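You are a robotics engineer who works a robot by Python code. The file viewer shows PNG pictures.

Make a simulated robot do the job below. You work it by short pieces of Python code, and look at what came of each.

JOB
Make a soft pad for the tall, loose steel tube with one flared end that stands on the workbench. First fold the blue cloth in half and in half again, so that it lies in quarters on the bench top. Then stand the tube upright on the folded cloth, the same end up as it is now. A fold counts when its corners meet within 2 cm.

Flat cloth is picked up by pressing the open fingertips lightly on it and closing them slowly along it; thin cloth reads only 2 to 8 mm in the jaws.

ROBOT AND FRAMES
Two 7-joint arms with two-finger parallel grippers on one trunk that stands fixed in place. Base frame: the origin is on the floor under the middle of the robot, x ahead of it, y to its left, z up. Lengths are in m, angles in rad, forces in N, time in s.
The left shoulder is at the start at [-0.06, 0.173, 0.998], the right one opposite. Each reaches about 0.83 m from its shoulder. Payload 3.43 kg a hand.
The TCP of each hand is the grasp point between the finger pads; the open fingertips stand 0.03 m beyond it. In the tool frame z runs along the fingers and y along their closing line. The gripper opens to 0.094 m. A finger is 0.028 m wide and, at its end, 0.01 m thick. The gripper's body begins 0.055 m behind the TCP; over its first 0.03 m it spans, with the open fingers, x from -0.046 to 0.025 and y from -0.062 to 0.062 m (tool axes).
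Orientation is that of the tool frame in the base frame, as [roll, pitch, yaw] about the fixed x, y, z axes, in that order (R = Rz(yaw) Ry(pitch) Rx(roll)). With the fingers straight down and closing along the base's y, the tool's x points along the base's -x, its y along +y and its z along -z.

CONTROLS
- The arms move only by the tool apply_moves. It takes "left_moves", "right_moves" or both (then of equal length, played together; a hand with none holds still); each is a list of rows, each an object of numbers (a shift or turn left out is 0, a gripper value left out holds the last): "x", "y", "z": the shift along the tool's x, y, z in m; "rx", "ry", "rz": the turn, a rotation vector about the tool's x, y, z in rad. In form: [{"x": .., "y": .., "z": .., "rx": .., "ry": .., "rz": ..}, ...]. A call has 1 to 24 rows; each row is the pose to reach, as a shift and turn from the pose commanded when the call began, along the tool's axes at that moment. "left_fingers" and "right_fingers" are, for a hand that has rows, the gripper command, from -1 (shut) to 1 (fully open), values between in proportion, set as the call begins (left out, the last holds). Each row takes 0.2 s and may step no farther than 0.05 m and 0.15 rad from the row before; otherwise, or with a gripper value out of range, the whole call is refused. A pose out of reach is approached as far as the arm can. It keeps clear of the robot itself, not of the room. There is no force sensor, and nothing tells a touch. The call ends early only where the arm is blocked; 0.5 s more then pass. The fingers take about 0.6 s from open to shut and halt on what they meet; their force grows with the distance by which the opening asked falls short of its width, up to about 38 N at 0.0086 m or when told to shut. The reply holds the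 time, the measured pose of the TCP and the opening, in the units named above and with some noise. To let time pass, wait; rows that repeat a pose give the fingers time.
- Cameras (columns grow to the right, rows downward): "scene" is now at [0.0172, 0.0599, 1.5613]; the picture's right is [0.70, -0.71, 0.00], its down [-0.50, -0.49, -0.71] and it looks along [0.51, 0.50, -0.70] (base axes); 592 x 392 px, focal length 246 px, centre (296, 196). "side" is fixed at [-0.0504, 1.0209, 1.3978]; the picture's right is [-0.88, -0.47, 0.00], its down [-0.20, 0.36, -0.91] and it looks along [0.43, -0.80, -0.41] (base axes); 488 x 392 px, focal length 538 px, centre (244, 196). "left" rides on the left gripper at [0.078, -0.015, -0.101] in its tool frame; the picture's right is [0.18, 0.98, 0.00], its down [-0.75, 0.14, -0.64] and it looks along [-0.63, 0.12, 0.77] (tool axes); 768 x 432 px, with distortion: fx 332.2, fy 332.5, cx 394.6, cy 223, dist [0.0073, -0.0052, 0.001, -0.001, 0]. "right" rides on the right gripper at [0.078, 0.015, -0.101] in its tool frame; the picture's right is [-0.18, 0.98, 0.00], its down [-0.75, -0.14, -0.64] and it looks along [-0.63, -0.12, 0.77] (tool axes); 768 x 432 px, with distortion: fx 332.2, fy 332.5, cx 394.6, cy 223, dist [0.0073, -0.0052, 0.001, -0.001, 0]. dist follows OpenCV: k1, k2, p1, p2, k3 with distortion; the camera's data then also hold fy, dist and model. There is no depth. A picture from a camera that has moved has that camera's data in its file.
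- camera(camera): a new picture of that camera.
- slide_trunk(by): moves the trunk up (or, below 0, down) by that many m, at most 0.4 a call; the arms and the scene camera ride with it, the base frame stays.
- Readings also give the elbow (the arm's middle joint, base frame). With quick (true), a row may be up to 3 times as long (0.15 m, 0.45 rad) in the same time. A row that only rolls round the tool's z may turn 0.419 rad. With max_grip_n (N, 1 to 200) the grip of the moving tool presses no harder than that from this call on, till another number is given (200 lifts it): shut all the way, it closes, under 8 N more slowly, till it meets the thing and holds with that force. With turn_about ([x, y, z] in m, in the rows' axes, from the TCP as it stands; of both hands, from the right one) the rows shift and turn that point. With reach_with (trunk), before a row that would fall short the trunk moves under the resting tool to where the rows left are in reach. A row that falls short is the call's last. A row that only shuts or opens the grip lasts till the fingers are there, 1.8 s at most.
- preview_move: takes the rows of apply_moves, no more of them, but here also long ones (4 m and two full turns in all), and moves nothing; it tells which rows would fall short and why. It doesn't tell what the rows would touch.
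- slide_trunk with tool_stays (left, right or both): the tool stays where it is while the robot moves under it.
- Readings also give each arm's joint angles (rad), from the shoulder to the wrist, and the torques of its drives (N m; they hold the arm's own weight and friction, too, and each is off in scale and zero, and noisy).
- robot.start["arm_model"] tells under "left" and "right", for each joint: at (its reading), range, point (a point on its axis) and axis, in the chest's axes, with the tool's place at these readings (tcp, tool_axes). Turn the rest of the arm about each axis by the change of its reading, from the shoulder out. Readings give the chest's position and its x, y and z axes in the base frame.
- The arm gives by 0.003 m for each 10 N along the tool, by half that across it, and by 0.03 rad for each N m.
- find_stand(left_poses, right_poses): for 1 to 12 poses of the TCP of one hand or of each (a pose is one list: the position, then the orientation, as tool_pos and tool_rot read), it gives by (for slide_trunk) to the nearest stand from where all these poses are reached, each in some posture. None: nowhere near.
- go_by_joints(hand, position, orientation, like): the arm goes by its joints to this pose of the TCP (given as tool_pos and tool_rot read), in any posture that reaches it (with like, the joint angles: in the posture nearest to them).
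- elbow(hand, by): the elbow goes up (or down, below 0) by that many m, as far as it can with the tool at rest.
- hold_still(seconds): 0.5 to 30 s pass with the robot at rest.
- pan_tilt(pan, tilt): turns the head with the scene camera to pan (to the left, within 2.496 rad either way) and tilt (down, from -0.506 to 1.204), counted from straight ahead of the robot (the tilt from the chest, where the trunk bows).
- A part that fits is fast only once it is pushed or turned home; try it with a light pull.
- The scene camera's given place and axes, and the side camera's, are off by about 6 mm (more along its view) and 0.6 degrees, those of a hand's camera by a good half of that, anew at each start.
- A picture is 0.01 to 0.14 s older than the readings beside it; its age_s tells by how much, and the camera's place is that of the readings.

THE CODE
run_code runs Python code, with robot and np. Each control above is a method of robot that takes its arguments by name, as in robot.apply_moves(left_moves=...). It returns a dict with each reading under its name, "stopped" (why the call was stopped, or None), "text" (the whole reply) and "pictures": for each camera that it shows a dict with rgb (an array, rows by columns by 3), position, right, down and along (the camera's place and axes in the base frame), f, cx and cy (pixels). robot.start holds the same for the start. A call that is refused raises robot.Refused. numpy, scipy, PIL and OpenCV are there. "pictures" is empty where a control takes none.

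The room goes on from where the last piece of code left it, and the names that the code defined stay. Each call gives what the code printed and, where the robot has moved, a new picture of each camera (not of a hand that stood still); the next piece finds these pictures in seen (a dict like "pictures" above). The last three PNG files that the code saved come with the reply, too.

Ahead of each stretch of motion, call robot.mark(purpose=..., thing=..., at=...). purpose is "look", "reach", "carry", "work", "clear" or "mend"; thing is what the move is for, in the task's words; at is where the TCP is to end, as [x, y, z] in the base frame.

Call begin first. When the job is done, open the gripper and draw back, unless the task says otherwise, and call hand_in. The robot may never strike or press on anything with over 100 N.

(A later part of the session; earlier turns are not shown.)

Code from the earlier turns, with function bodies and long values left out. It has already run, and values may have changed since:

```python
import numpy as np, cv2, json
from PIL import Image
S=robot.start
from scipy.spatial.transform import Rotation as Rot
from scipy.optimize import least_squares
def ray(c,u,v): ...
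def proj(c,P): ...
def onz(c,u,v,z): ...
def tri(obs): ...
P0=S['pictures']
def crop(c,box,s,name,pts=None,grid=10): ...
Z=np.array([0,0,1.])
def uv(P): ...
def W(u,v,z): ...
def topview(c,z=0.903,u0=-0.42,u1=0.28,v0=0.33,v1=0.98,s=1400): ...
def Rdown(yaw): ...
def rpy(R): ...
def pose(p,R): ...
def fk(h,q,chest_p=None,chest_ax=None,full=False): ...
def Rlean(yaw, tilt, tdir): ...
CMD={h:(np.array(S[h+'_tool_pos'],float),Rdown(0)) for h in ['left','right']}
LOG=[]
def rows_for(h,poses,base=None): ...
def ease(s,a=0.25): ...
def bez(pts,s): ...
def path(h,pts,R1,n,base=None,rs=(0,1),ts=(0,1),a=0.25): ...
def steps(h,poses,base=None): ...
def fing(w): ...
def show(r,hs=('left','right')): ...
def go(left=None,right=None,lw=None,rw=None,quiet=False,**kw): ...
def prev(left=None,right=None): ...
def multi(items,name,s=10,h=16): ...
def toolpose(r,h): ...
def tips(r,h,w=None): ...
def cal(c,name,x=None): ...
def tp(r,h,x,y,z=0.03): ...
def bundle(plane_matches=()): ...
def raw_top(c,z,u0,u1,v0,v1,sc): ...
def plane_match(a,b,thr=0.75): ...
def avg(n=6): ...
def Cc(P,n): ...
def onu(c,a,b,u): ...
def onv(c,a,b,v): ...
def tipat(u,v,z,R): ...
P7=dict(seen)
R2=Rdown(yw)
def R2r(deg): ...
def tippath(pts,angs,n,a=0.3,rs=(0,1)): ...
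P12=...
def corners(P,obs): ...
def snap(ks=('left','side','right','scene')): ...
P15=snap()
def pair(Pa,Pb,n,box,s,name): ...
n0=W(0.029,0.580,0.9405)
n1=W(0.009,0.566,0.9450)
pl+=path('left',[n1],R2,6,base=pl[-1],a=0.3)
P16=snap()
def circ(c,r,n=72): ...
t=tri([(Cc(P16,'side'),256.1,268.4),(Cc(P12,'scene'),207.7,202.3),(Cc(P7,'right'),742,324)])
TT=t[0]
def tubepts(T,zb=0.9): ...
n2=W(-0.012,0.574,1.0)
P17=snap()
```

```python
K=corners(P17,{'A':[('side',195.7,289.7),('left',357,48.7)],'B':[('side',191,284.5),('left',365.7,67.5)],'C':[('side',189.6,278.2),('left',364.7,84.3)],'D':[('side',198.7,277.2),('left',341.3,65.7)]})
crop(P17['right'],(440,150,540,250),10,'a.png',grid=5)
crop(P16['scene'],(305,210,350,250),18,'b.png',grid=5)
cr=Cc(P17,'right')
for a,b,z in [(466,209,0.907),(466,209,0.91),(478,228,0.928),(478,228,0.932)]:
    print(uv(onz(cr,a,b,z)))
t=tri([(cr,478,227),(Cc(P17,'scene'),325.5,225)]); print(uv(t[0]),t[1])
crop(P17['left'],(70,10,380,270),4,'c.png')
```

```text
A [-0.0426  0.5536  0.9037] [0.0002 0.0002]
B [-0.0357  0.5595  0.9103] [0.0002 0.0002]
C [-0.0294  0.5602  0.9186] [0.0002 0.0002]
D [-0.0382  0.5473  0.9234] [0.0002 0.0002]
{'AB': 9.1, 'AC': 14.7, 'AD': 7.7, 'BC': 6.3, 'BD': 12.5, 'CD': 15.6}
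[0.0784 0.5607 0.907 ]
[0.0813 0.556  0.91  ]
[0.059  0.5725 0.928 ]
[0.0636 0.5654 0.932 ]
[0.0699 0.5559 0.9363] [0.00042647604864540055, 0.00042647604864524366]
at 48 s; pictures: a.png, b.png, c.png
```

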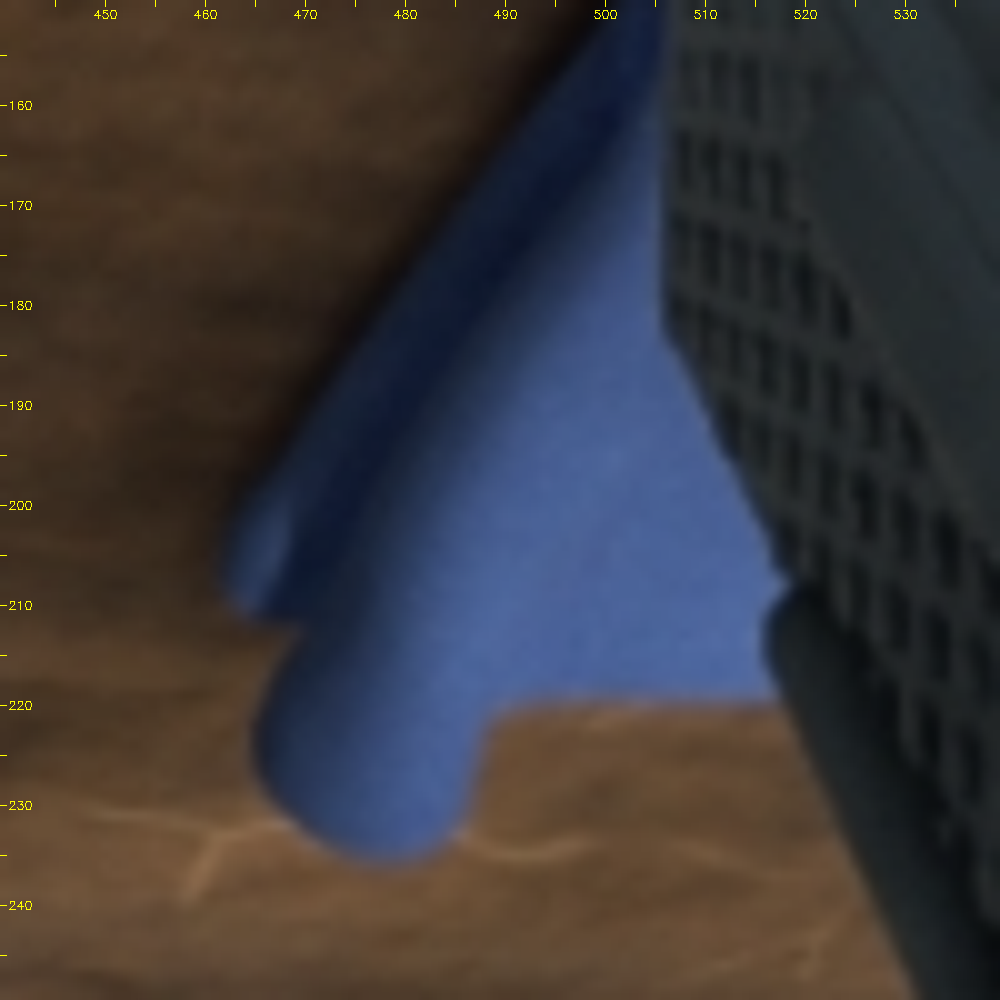

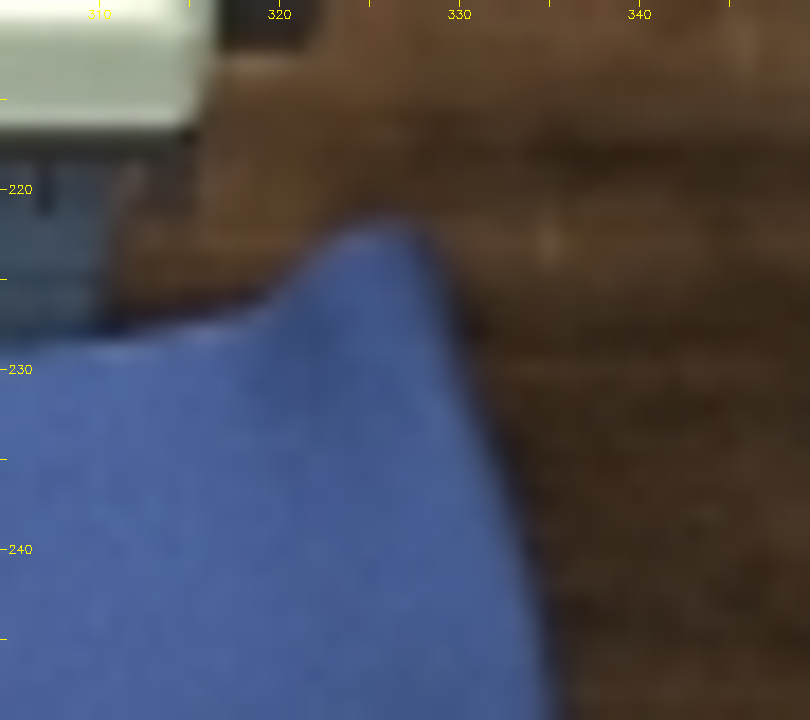

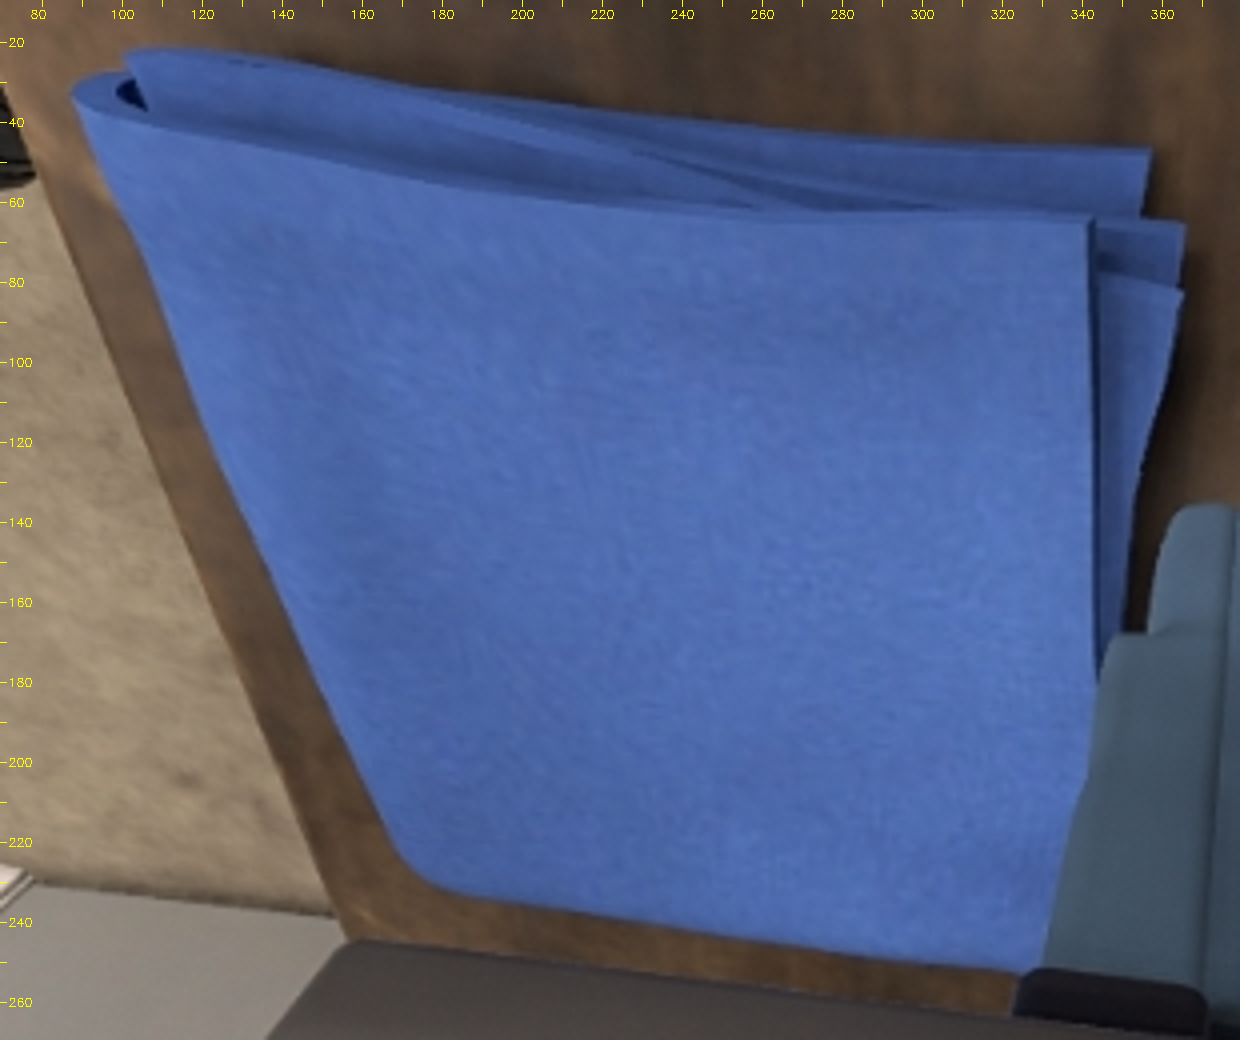

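```python
gT=W(-0.2663,0.5267,1.066)
pl=path('left',[W(-0.07,0.555,1.12),W(-0.262,0.5267,1.165),gT],R2,14,a=0.3)
print(steps('left',pl)); print(np.array([uv(p) for p,_ in pl])); x=prev(pl)
if 'every row is in reach' in x['text']:
    robot.mark(purpose='reach',thing='steel tube',at=[float(x) for x in gT])
    r=go(pl,lw=0.08)
```

```text
(np.float64(0.04033959667268766), 1.6175939314675688e-16)
[[-0.0142  0.5733  1.0043]
 [-0.0214  0.5712  1.017 ]
 [-0.0354  0.5675  1.0366]
 [-0.0586  0.5621  1.061 ]
 [-0.0904  0.5557  1.085 ]
 [-0.1246  0.5493  1.1033]
 [-0.1593  0.5432  1.1151]
 [-0.1923  0.5378  1.1201]
 [-0.2215  0.5332  1.1178]
 [-0.2449  0.5296  1.1079]
 [-0.2586  0.5277  1.0934]
 [-0.2644  0.5269  1.0794]
 [-0.2661  0.5267  1.0695]
 [-0.2663  0.5267  1.066 ]]
every row is in reach
t 51.6 stopped None
left uv [-0.2681  0.5262  1.066 ] err mm [-1.8 -0.5  0. ] rot err [-0.005 -0.002  0.   ] w 0.0792 elbow [-0.2184  0.2298  1.2782]
   q [1.243, 0.031, 0.344, 1.323, -0.108, 1.426, -1.735] tau [-0.79, -12.32, 0.11, -6.57, -0.03, -0.1, 0.08]
at 52 s; pictures: scene, left, side
```

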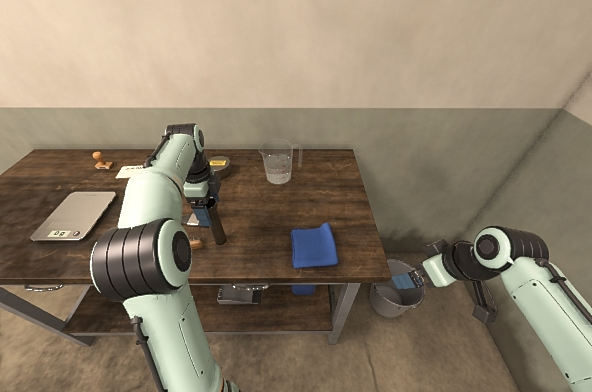

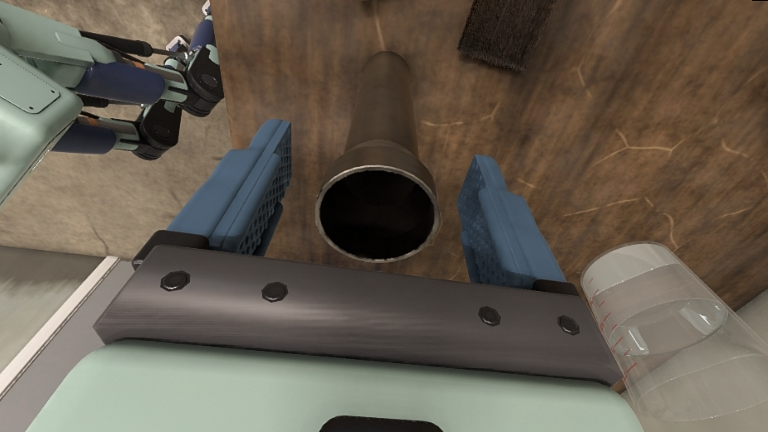

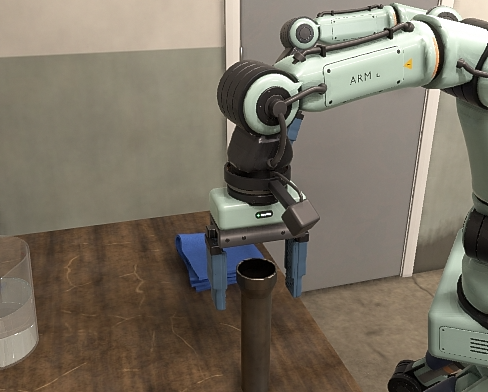

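```python
P18=snap(); cl=Cc(P18,'left')
rimpx=np.array([(315.5,205),(377,164.5),(440,218),(380,262.5),(330,176),(424,183),(333,248),(424,250)])
def fitrim(c,px,z0,x0):
    def res(x): return [np.linalg.norm(onz(c,a,b,z0)[:2]-x[:2])-x[2] for a,b in px]
    s=least_squares(res,[x0[0],x0[1],0.022]); return uv([s.x[0],s.x[1],z0]),s.x[2],np.abs(s.fun).max()
print(fitrim(cl,rimpx,1.0725,TT))
crop(P18['left'],(280,30,480,280),4,'a.png',proj(cl,np.vstack([circ([TT[0],TT[1],1.0725],0.0225,36),circ([TT[0],TT[1],0.9],0.0175,24)])))
print([np.round(uv(Rot.from_matrix(Rot.from_euler('xyz',x['left_tool_rot']).as_matrix()@R2.T).as_rotvec()),4) for x in LOG[-6:]])
```

```text
(array([-0.2645,  0.5267,  1.0725]), np.float64(0.024284577058264284), np.float64(0.0009039616606579814))
[array([-0.0045,  0.0041,  0.0023]), array([-0.0046,  0.0001,  0.0003]), array([-0.0056,  0.0001,  0.0003]), array([-0.0046,  0.0001,  0.0003]), array([-0.0046,  0.0001,  0.0003]), array([-0.0046, -0.0019,  0.0003])]
at 52 s; pictures: a.png
```

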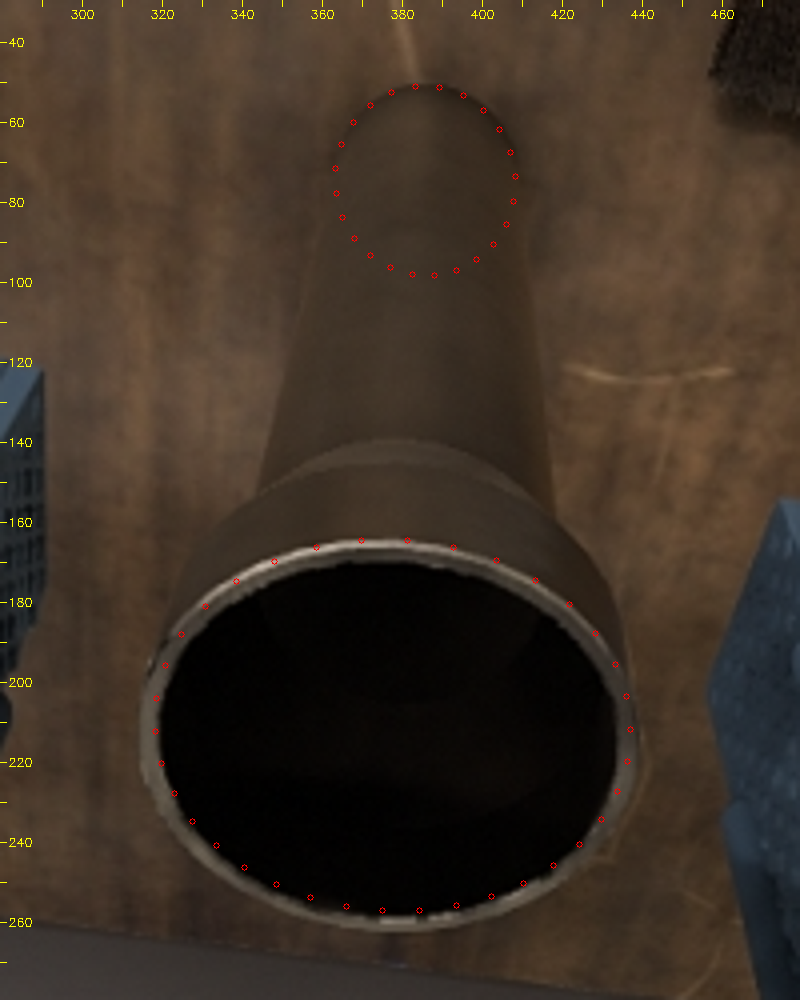

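```python
gT2=gT+W(0.0012,0,0)
r=go([(gT2,R2)]*4,lw=0,max_grip_n=25)
```

```text
t 53.0 stopped None
left uv [-0.2662  0.5258  1.0659] err mm [-1.1 -0.9 -0.1] rot err [-0.005  0.     0.   ] w 0.0466 elbow [-0.2214  0.2302  1.2795]
   q [1.241, 0.031, 0.346, 1.325, -0.108, 1.426, -1.731] tau [-0.72, -11.66, 0.27, -7.03, -0.11, 0.02, 0.07]
at 53 s; pictures: scene, left, side
```

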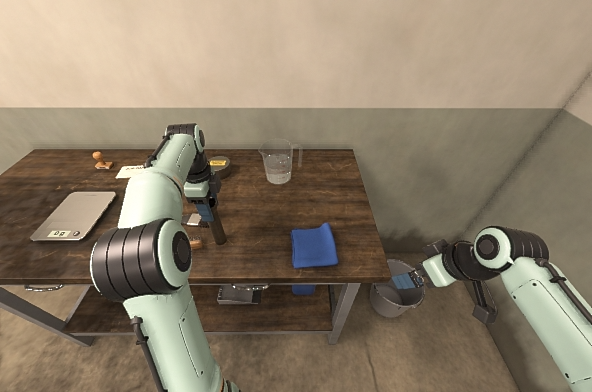

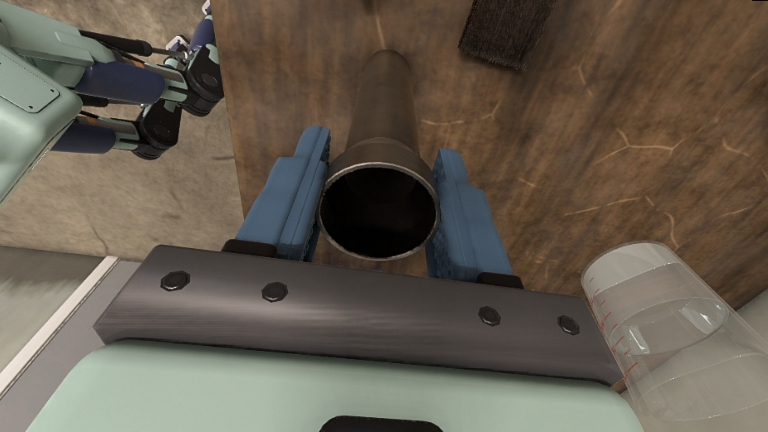

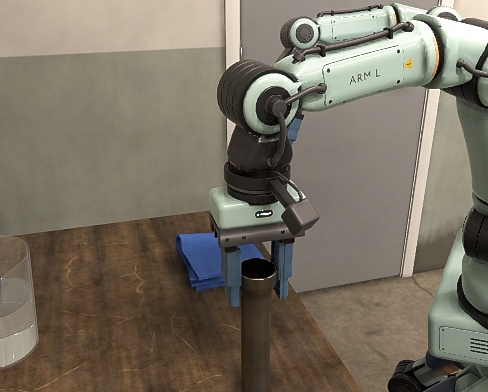

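```python
P19=snap()
hT=W(0.018,0.495,1.066+0.036)
pl=path('left',[gT2+Z*0.07,W(-0.13,0.511,1.125),W(0.018,0.495,1.138),hT],R2,16,a=0.3)
print(steps('left',pl)); print(np.array([uv(p) for p,_ in pl])); x=prev(pl)
if 'every row is in reach' in x['text']:
    robot.mark(purpose='carry',thing='steel tube',at=[float(x) for x in W(0.018,0.495,1.081)])
    r=go(pl)
    P20=snap()
    crop(P20['side'],(160,130,290,305),5,'a.png')
    crop(P20['left'],(280,10,480,280),4,'b.png')
    crop(P20['scene'],(280,170,360,275),9,'c.png')
```

```text
(np.float64(0.03790715044507685), 9.407243708786632e-17)
[[-0.265   0.5267  1.0686]
 [-0.264   0.5266  1.0758]
 [-0.2597  0.5261  1.0863]
 [-0.2488  0.5248  1.0982]
 [-0.2276  0.5224  1.1095]
 [-0.198   0.519   1.1178]
 [-0.1633  0.5151  1.1231]
 [-0.126   0.5109  1.1259]
 [-0.0883  0.5067  1.1267]
 [-0.0528  0.5028  1.1257]
 [-0.0219  0.4994  1.1227]
 [ 0.0004  0.4969  1.1178]
 [ 0.0122  0.4956  1.1122]
 [ 0.0168  0.4951  1.107 ]
 [ 0.0179  0.495   1.1033]
 [ 0.018   0.495   1.102 ]]
every row is in reach
t 56.8 stopped None
left uv [0.0173 0.4954 1.1031] err mm [-0.7  0.4  1.1] rot err [-0.006 -0.002  0.   ] w 0.0466 elbow [-0.1793  0.2739  1.2563]
   q [0.742, 0.223, 0.862, 1.222, -0.527, 1.637, -0.803] tau [-2.9, -13.66, 3.38, -6.37, 0.04, -0.09, 0.01]
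at 57 s; pictures: scene, left, side, a.png, b.png, c.png
```

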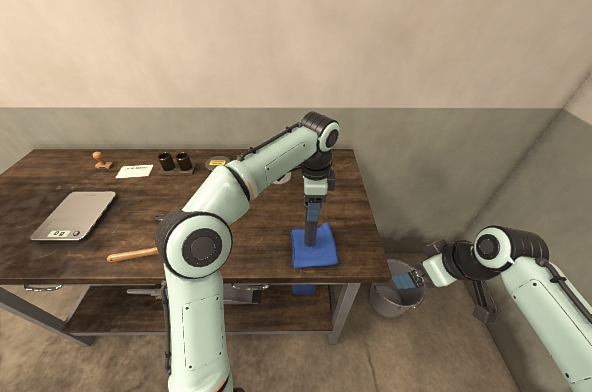

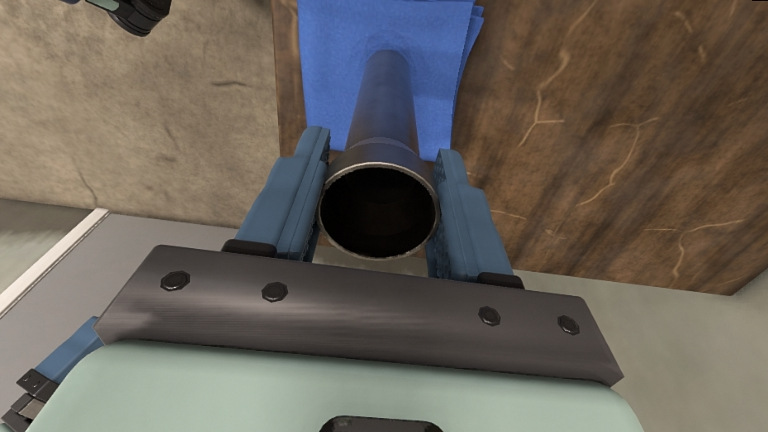

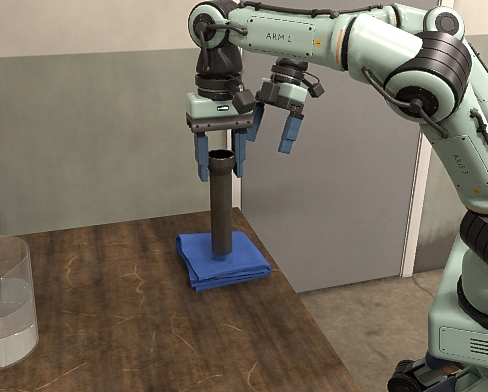

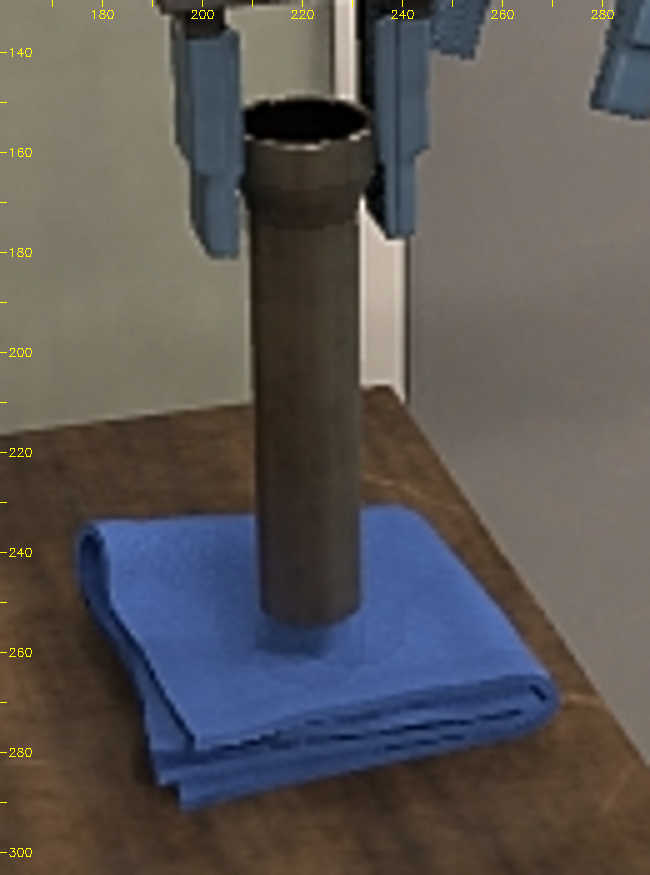

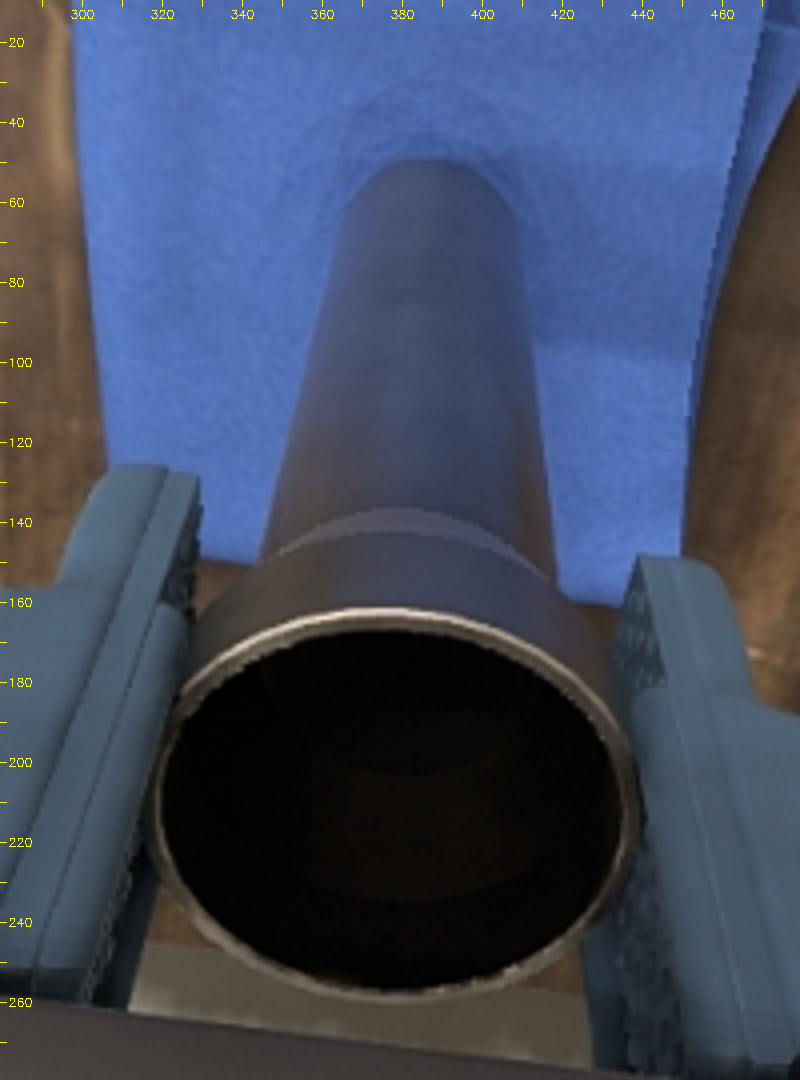

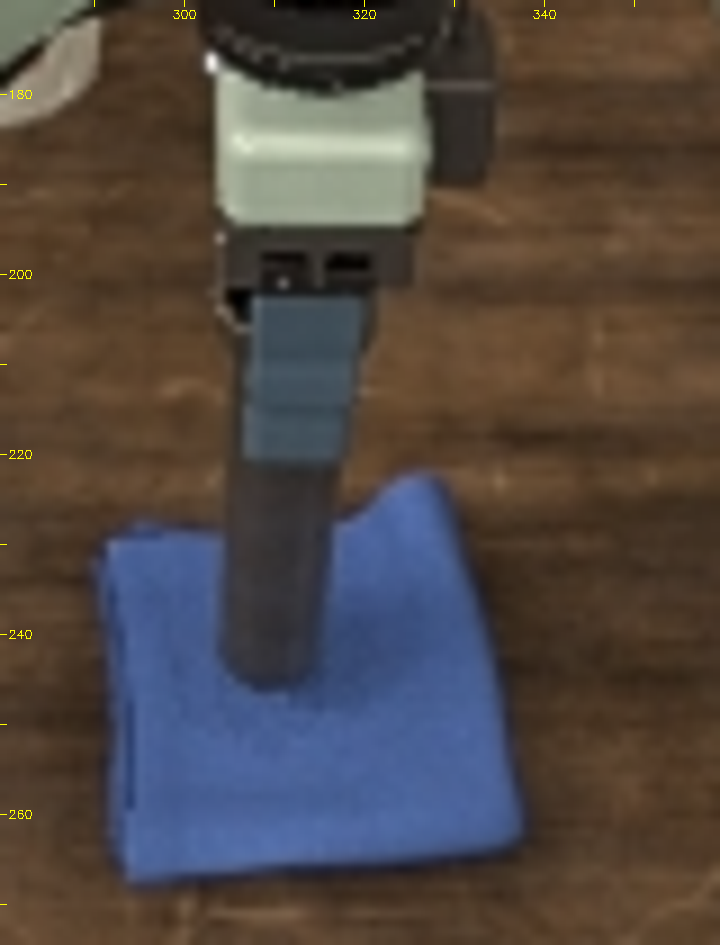

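```python
pT=W(0.018,0.495,1.083)
r=go(path('left',[pT],R2,6,a=0.4))
P21=snap()
crop(P21['side'],(160,130,290,305),6,'a.png')
```

```text
t 58.3 stopped None
left uv [0.0177 0.4957 1.083 ] err mm [-0.3  0.7  0. ] rot err [-0.005 -0.002  0.   ] w 0.0466 elbow [-0.1819  0.2726  1.2583]
   q [0.763, 0.218, 0.85, 1.288, -0.515, 1.571, -0.799] tau [-3.53, -12.37, 3.2, -6.73, -0.03, 0.07, -0.01]
at 58 s; pictures: scene, left, side, a.png
```

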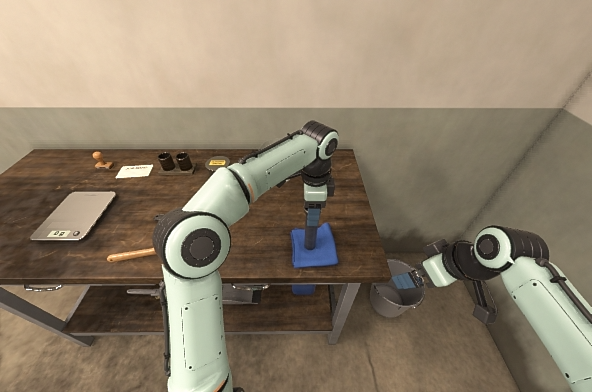

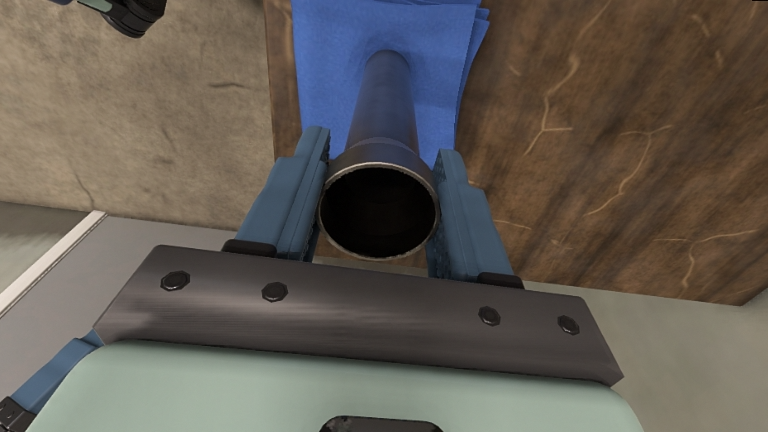

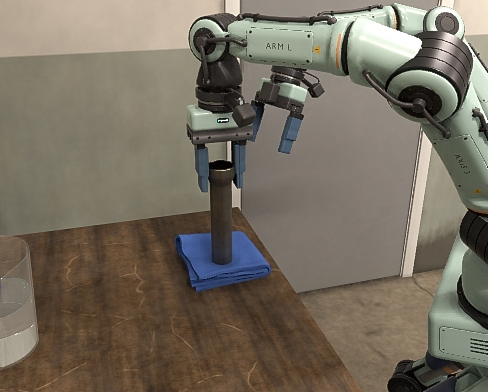

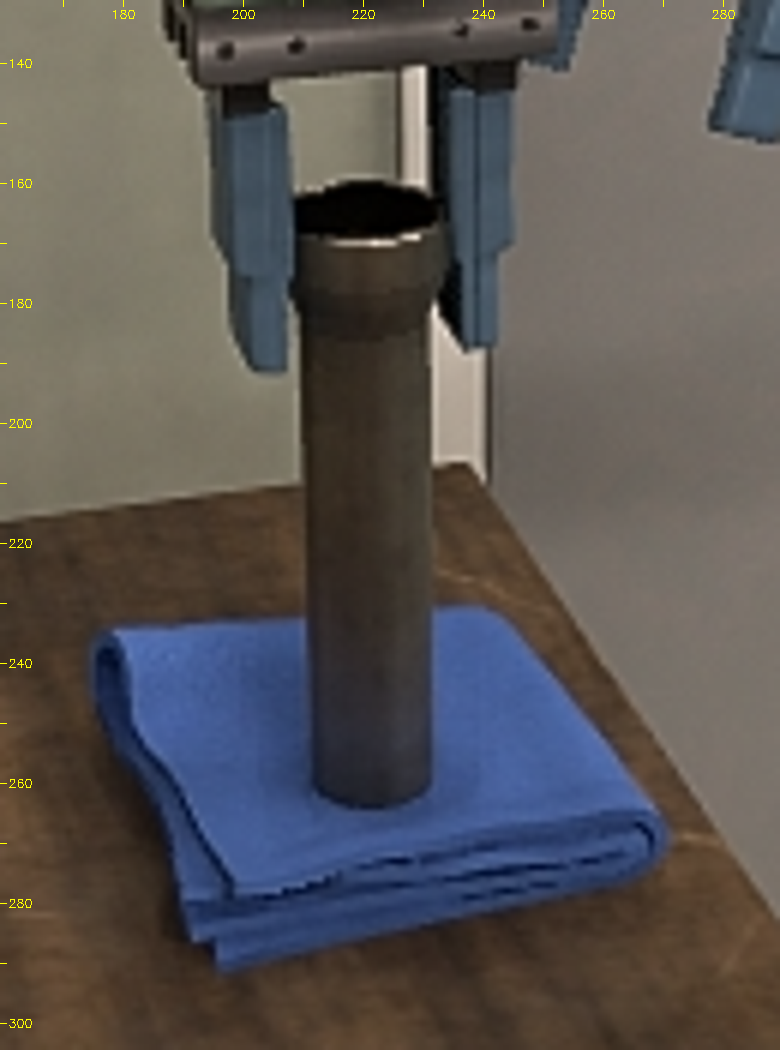

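```python
pT=W(0.018,0.495,1.080)
r=go(path('left',[pT],R2,2,a=0.4))
P22=snap()
crop(P22['side'],(160,130,290,305),6,'a.png')
def Jz(h,q):
    P,R,pts=fk(h,q,full=True); out=[]
    for i in range(7):
        dq=np.array(q,float); dq[i]+=1e-4; out.append((fk(h,dq)[0]-P)/1e-4)
    return np.array(out)
print(Jz('left',r['left_joint angles'])[:,2])
print(r['chest position'],r['trunk travel left (down, up)'])
```

```text
t 58.9 stopped None
left uv [0.0179 0.496  1.082 ] err mm [-0.1  1.   2. ] rot err [-0.006 -0.002  0.   ] w 0.0466 elbow [-0.1819  0.2726  1.2583]
   q [0.764, 0.218, 0.85, 1.292, -0.515, 1.567, -0.799] tau [-2.62, -12.4, 3.0, -5.93, 0.03, -0.11, 0.04]
[-0.1221 -0.4048  0.1545 -0.2583  0.0006  0.0004 -0.    ]
[-0.0902, -0.0007, 1.0025] [-0.275, 0.06]
at 59 s; pictures: scene, side, a.png
```

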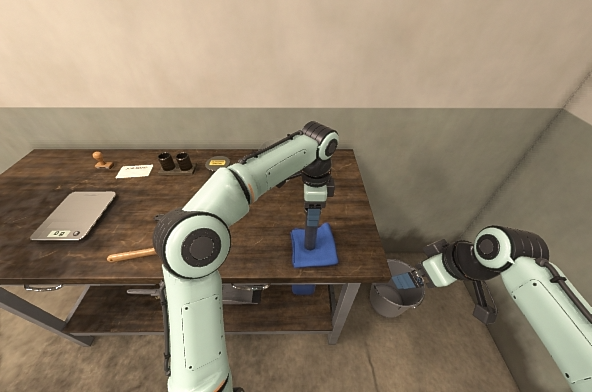

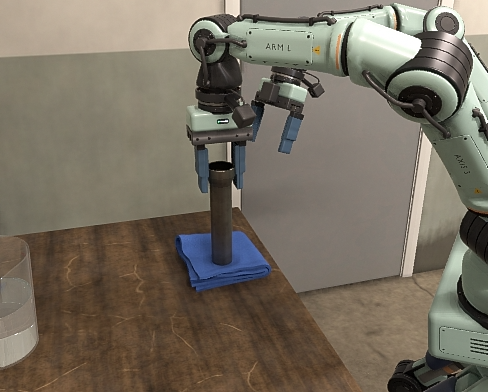

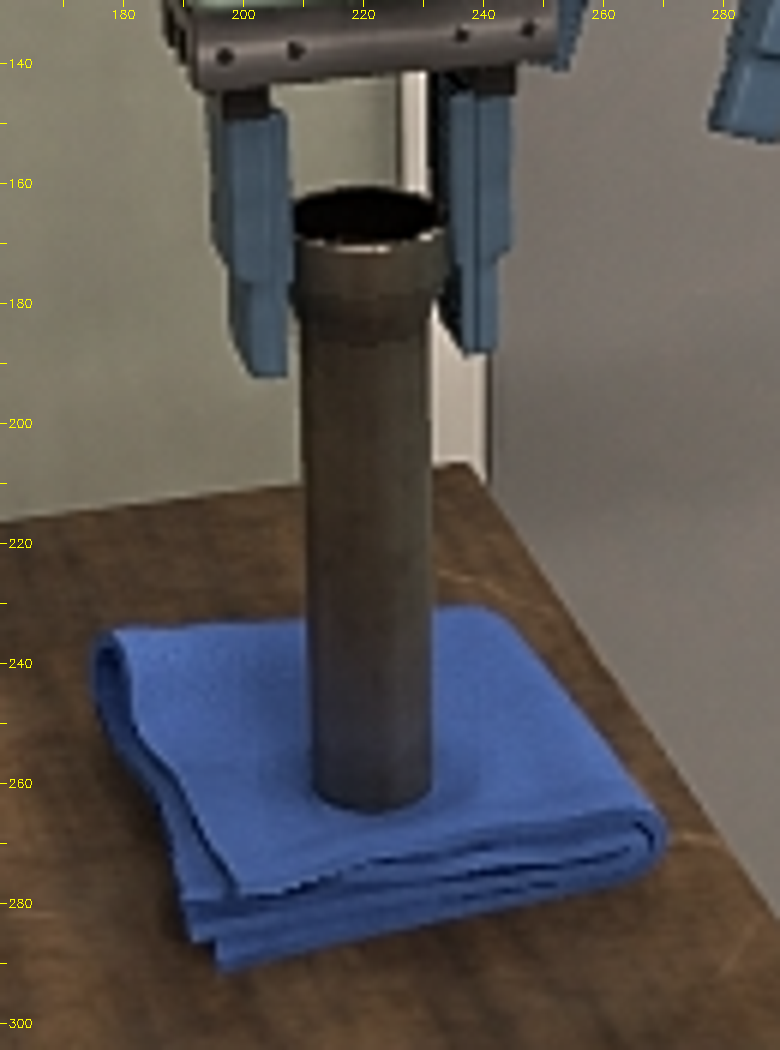

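```python
def regress(q):
    q=np.array(q,float)
    def heights(q):
        P,R,pts=fk('left',q,full=True)
        return np.array([pts[3][2],pts[4][2],pts[5][2],P[2],R[2,0]*0.05])
    h0=heights(q); return np.array([(heights(q+1e-4*np.eye(7)[i])-h0)/1e-4 for i in range(4)])
rs=[S]+LOG
rows=[];ys=[];tags=[]
for i,x in enumerate(rs):
    G=regress(x['left_joint angles']); 
    dq=np.zeros(4) if i==0 else np.sign(np.array(x['left_joint angles'][:4])-np.array(rs[i-1]['left_joint angles'][:4]))
    rows.append((G,dq)); ys.append(np.array(x['left_joint torques'][:4]))
free=[i for i,x in enumerate(rs) if i in (0,1,4,5,6,7,11,12,13,14,15,16,17,18)]
A=np.vstack([np.hstack([rows[i][0],np.eye(4)]) for i in free]); b=np.concatenate([ys[i] for i in free])
w=np.linalg.lstsq(A,b,rcond=1e-3)[0]; print(w,np.std(A@w-b))
for i,x in enumerate(rs):
    res=ys[i]-np.hstack([rows[i][0],np.eye(4)])@w; j=rows[i][0][:,3]
    print(i,x['t'],np.round(uv(x['left_tool_pos']),3),np.round(res,2),'load N %.1f'%(res@j/(j@j)))
```

```text
[ 6.0648 17.7596  9.426   6.8304 -0.9367  0.2476  0.4194 -0.6021 -0.0929] 0.25115840079844354
0 0.0 [-0.025  0.363  1.235] [ 0.08  0.13 -0.01 -0.23] load N 0.1
1 3.2 [-0.016  0.642  0.975] [-0.19 -0.12 -0.16  0.15] load N 0.0
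2 4.9 [-0.024  0.649  0.936] [ 0.88  1.21 -0.94  1.11] load N -2.9
3 10.3 [-0.023  0.647  0.937] [ 0.91  2.16 -1.16  1.2 ] load N -4.2
4 12.7 [-0.038  0.649  1.062] [ 0.46  0.01 -0.13  0.  ] load N -0.2
5 18.3 [0.097 0.648 0.948] [-0.17  0.46 -0.21 -0.15] load N -0.5
6 20.1 [0.102 0.646 0.998] [ 0.22 -0.11  0.28  0.13] load N 0.1
7 23.3 [0.052 0.555 0.986] [ 0.29 -0.36  0.21  0.1 ] load N 0.5
8 24.8 [0.054 0.556 0.936] [ 1.4   1.88 -1.71  1.21] load N -5.2
9 26.9 [0.051 0.556 0.936] [ 0.98  2.31 -1.42  1.56] load N -5.6
10 28.6 [0.051 0.556 0.936] [ 1.05  2.4  -1.28  1.44] load N -5.6
11 31.8 [0.039 0.573 1.057] [-0.4  -0.54 -0.24 -0.18] load N 0.9
12 37.0 [0.028 0.44  0.949] [-0.36  0.27  0.17  0.17] load N -0.3
13 40.3 [-0.001  0.572  1.009] [-0.49  0.5  -0.27 -0.18] load N -0.5
14 43.1 [-0.024  0.569  0.941] [ 0.16  0.57  0.29 -0.01] load N -0.7
15 44.5 [-0.021  0.586  0.962] [ 0.08 -0.28  0.08 -0.13] load N 0.5
16 47.0 [0.008 0.565 0.944] [ 0.36 -0.23  0.02  0.1 ] load N 0.1
17 48.3 [-0.011  0.572  1.   ] [ 0.27 -0.2   0.06  0.12] load N 0.1
18 51.6 [-0.268  0.526  1.066] [-0.32 -0.09 -0.09  0.11] load N 0.1
19 53.0 [-0.266  0.526  1.066] [-0.24  0.56  0.06 -0.35] load N -0.5
20 56.8 [0.017 0.495 1.103] [-0.08 -1.5   0.36 -0.7 ] load N 3.2
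21 58.3 [0.018 0.496 1.083] [-0.71 -0.26  0.13 -0.94] load N 1.7
22 58.9 [0.018 0.496 1.082] [ 0.21 -0.3  -0.07 -0.13] load N 0.4
at 59 s; pictures: none, as the robot has not moved
```

```python
def shift(Pa,Pb,n,box):
    x0,y0,x1,y1=box
    f=lambda P:cv2.GaussianBlur(P[n]['rgb'].astype('f4').mean(2),(0,0),0.8)
    a,b=f(Pa),f(Pb); M=np.array([[1,0,x0],[0,1,y0]],'f4')
    _,M=cv2.findTransformECC(a[y0:y1,x0:x1].copy(),b,M,cv2.MOTION_TRANSLATION,(3,200,1e-6),None,1)
    return M[:,2]-[x0,y0]
def load(x):
    G=regress(x['left_joint angles']); res=np.array(x['left_joint torques'][:4])-np.hstack([G,np.eye(4)])@w; j=G[:,3]
    return res@j/(j@j)
pT=W(0.018,0.495,1.077)
r=go(path('left',[pT],R2,3,a=0.4))
P23=snap()
ppm=np.linalg.norm(proj(Cc(P23,'side'),W(0.018,0.495,1.15))-proj(Cc(P23,'side'),W(0.018,0.495,1.151)))
print('px/mm',ppm)
for Pa,Pb in [(P21,P22),(P22,P23)]:
    print('hand mm',shift(Pa,Pb,'side',(192,112,248,140))/ppm,'rim mm',shift(Pa,Pb,'side',(211,161,231,175))/ppm)
for x in LOG[-4:]: print('load %.2f'%load(x),'fk z %.4f'%fk('left',x['left_joint angles'])[0][2],x['left_tool_pos'][2])
crop(P23['side'],(160,130,290,305),6,'a.png')
```

```text
t 59.7 stopped None
left uv [0.0185 0.496  1.0794] err mm [0.5 1.  2.4] rot err [-0.005  0.     0.   ] w 0.0466 elbow [-0.1819  0.2726  1.2583]
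   q [0.766, 0.218, 0.848, 1.302, -0.515, 1.557, -0.798] tau [-2.27, -11.58, 2.52, -5.13, 0.01, -0.07, 0.04]
px/mm 0.6227118064223879
hand mm [-0.2395  1.4109] rim mm [-0.9269  1.5222]
hand mm [0.2126 2.6054] rim mm [0.0125 2.2948]
load 3.18 fk z 1.1025 1.1031
load 1.69 fk z 1.0832 1.083
load 0.44 fk z 1.0820 1.082
load -2.01 fk z 1.0789 1.0794
at 60 s; pictures: scene, side, a.png
```

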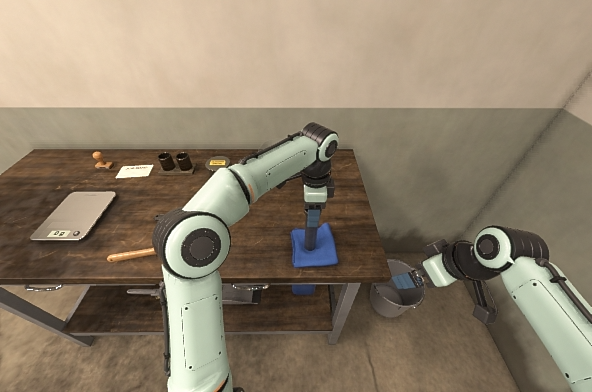

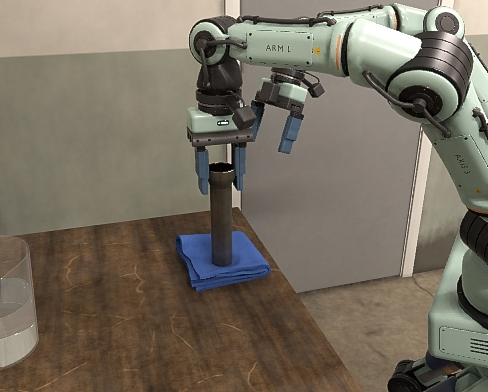

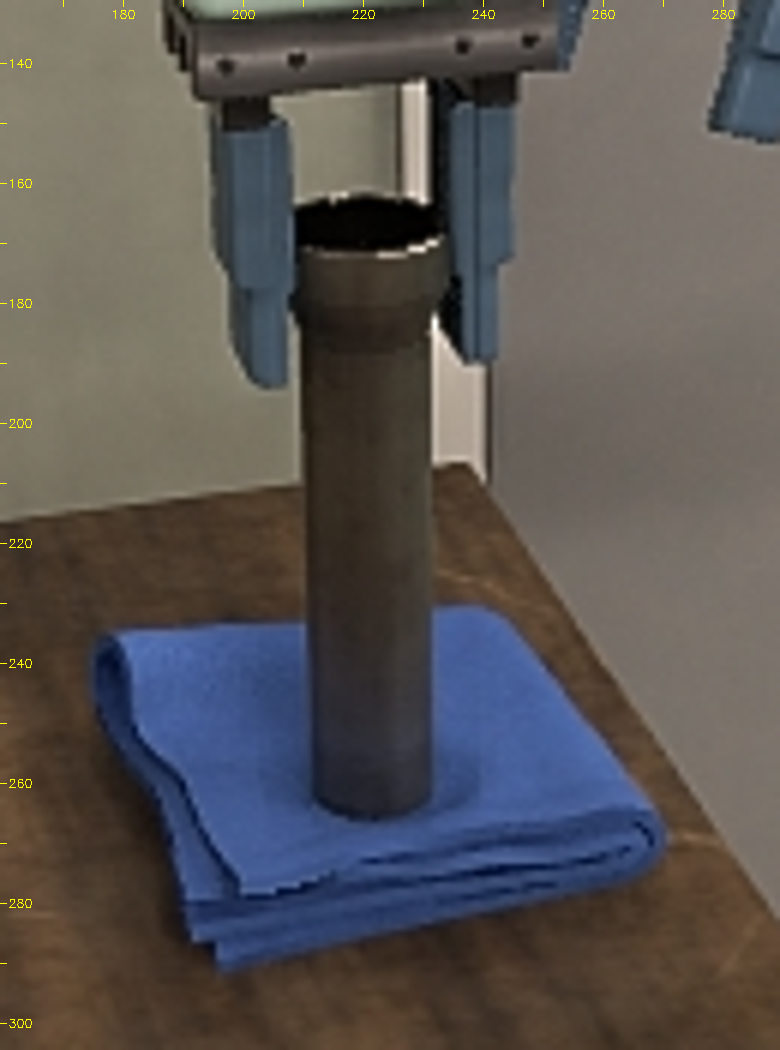

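```python
hd=np.radians(48); Rg=Rlean(hd,np.radians(68),hd)
cg=W(0.0185,0.496,0.972)-0.010*Rg[:,2]
print(uv(cg))
pr=path('right',[W(0.10,0.33,1.04),cg-0.13*Rg[:,2],cg],Rg,14,rs=(0,0.72),a=0.3)
nT=W(0.018,0.495,1.0795)
pl=path('left',[nT],R2,14,ts=(0,0.25))
print(steps('right',pr))
for p,R in pr:
    cam=p+R@np.array([0.078,0.015,-0.101]); up=p+R@np.array([-0.046,0,-0.055])
    print(np.round(uv(p),3),'cam',np.round(uv(cam),3),'upper',np.round(uv(up),3),'ltip',np.round(uv(p+R@np.array([0,0.04,0.03])),3))
x=prev(pl,pr)
```

```text
[0.019  0.4867 0.9757]
(np.float64(0.03568336849388632), 0.12548565972445339)
[0.245 0.33  1.059] cam [0.277 0.222 1.122] upper [0.236 0.349 1.128] ltip [0.203 0.324 1.032]
[0.229 0.33  1.057] cam [0.259 0.219 1.113] upper [0.221 0.345 1.127] ltip [0.187 0.327 1.03 ]
[0.203 0.331 1.054] cam [0.23  0.214 1.098] upper [0.198 0.34  1.124] ltip [0.161 0.332 1.027]
[0.171 0.334 1.049] cam [0.192 0.212 1.079] upper [0.168 0.336 1.12 ] ltip [0.128 0.341 1.024]
[0.136 0.341 1.042] cam [0.152 0.214 1.059] upper [0.135 0.334 1.114] ltip [0.093 0.352 1.02 ]
[0.106 0.35  1.036] cam [0.116 0.222 1.038] upper [0.106 0.336 1.106] ltip [0.063 0.366 1.016]
[0.081 0.363 1.029] cam [0.083 0.235 1.016] upper [0.082 0.341 1.097] ltip [0.038 0.383 1.012]
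[0.059 0.38  1.021] cam [0.056 0.254 0.996] upper [0.061 0.351 1.086] ltip [0.017 0.403 1.007]
[0.043 0.401 1.011] cam [0.036 0.276 0.979] upper [0.044 0.368 1.075] ltip [0.001 0.426 0.999]
[0.03  0.426 1.001] cam [0.022 0.302 0.966] upper [0.032 0.392 1.064] ltip [-0.011  0.451  0.989]
[0.024 0.45  0.991] cam [0.015 0.327 0.956] upper [0.025 0.416 1.054] ltip [-0.018  0.476  0.979]
[0.02  0.47  0.983] cam [0.012 0.346 0.948] upper [0.022 0.436 1.046] ltip [-0.021  0.495  0.971]
[0.019 0.482 0.978] cam [0.011 0.359 0.943] upper [0.021 0.449 1.041] ltip [-0.022  0.508  0.966]
[0.019 0.487 0.976] cam [0.01  0.363 0.941] upper [0.021 0.453 1.039] ltip [-0.022  0.512  0.965]
every row is in reach
at 60 s; pictures: scene, side
```

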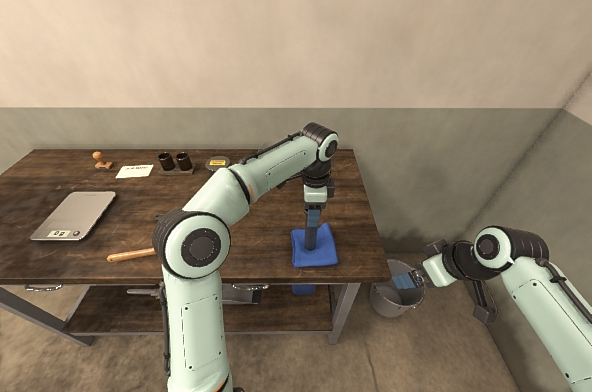

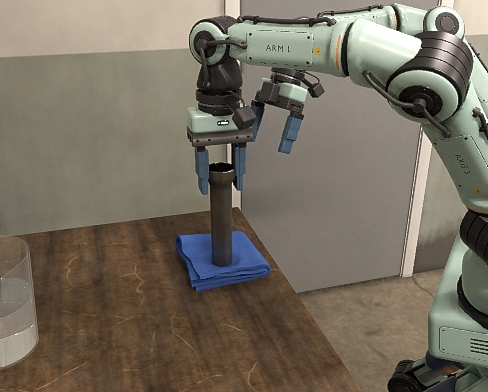

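```python
robot.mark(purpose='reach',thing='steel tube',at=[float(x) for x in cg])
r=go(pl,pr,rw=0.06)
print('load',load(r))
P24=snap()
crop(P24['side'],(160,130,340,305),5,'a.png')
```

```text
t 63.6 stopped None
left uv [0.0183 0.4948 1.0816] err mm [ 0.3 -0.2  2.1] rot err [-0.006  0.     0.   ] w 0.0466 elbow [-0.1819  0.2726  1.2583]
   q [0.763, 0.218, 0.848, 1.297, -0.515, 1.564, -0.799] tau [-2.99, -11.93, 3.16, -6.34, -0.09, 0.01, 0.04]
right uv [0.019  0.4873 0.9756] err mm [ 0.   0.5 -0.1] rot err [ 0.    -0.004  0.003] w 0.0603 elbow [0.033  0.0543 1.232 ]
   q [-1.318, 0.929, -0.553, 1.681, 0.005, -0.375, 0.105] tau [-5.05, -13.86, -0.67, -6.34, 0.03, -1.14, 0.03]
load 0.37927175793670587
at 64 s; pictures: scene, right, side, a.png
```

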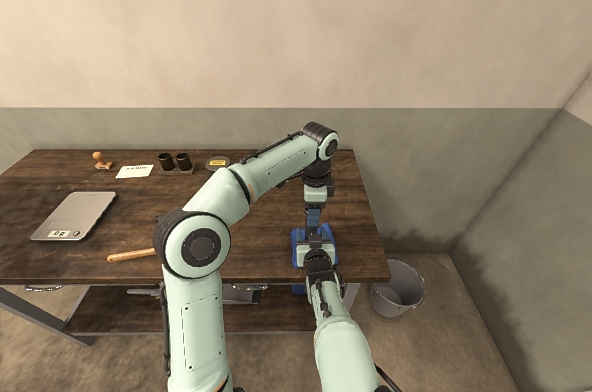

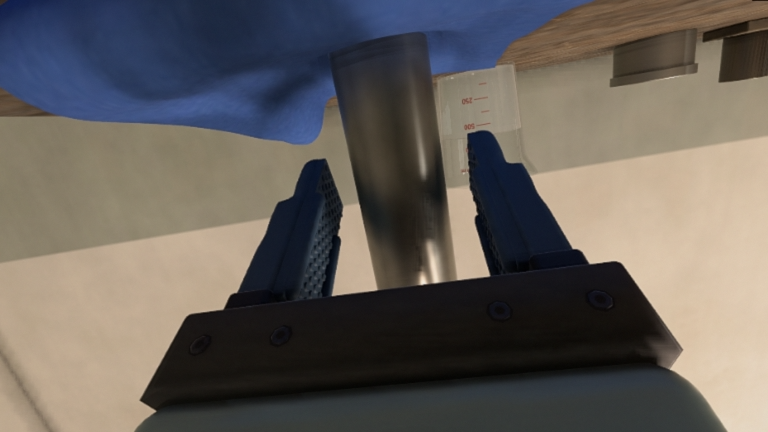

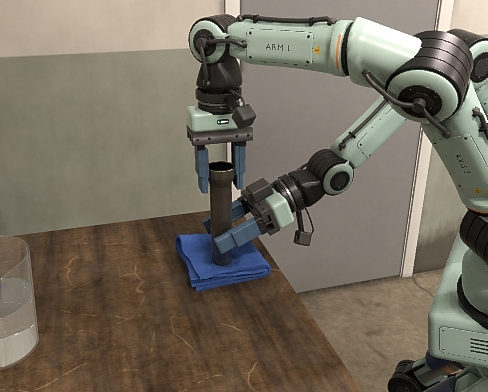

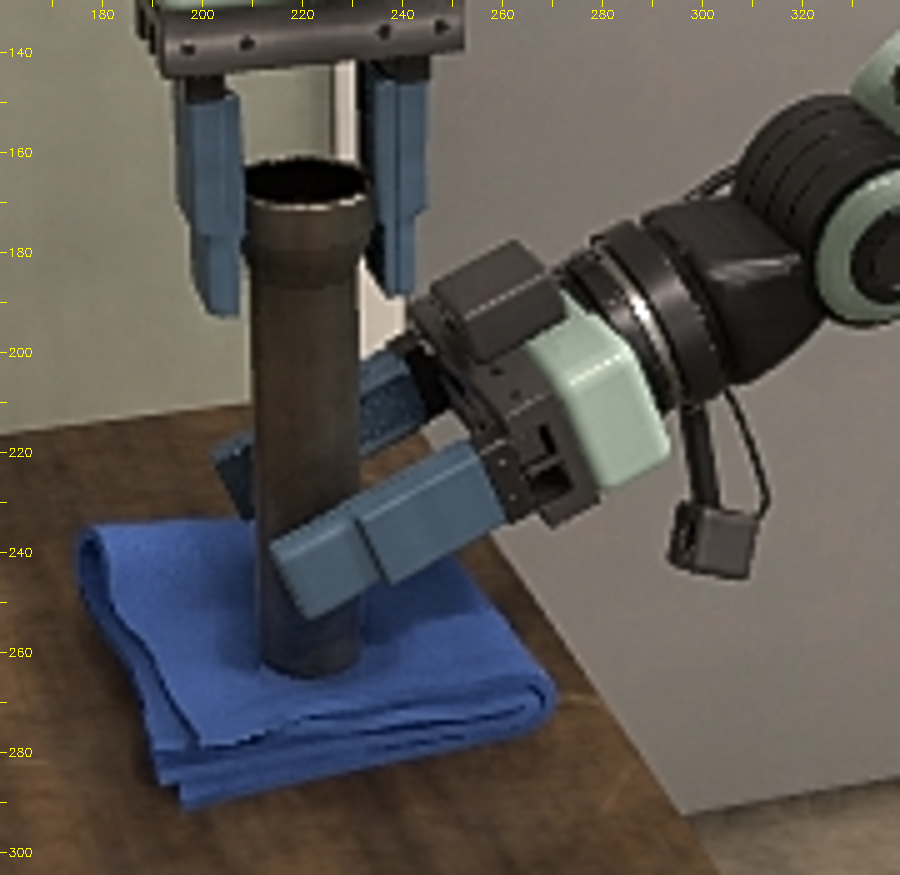

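```python
r=go(right=[CMD['right']]*2,rw=0.042)
P25=snap()
robot.mark(purpose='clear',thing='steel tube',at=[float(x) for x in nT])
r=go(left=[CMD['left']]*4,lw=0.055)
P26=snap()
def two(Pa,Pb,n,box,s,name):
    Image.fromarray(np.hstack([np.array(Image.fromarray(P[n]['rgb']).crop(box).resize(((box[2]-box[0])*s,(box[3]-box[1])*s),Image.BICUBIC)) for P in (Pa,Pb)])).save(name)
two(P25,P26,'left',(290,30,470,280),4,'a.png')
two(P25,P26,'right',(300,10,490,300),4,'b.png')
two(P25,P26,'side',(180,140,270,300),6,'c.png')
```

```text
t 64.7 stopped None
right uv [0.019  0.4872 0.9756] err mm [-0.   0.5 -0.1] rot err [ 0.002 -0.004  0.003] w 0.0444 elbow [0.033  0.0543 1.232 ]
   q [-1.318, 0.929, -0.553, 1.681, 0.005, -0.375, 0.105] tau [-5.21, -14.41, -0.6, -6.06, 0.05, -1.09, -0.01]
t 66.2 stopped None
left uv [0.0179 0.4945 1.0798] err mm [-0.1 -0.5  0.3] rot err [-0.005  0.     0.   ] w 0.0548 elbow [-0.1819  0.2726  1.2583]
   q [0.764, 0.218, 0.846, 1.3, -0.513, 1.56, -0.799] tau [-2.85, -11.97, 3.07, -6.0, -0.02, 0.0, 0.04]
at 66 s; pictures: scene, right, left, side, a.png, b.png, c.png
```

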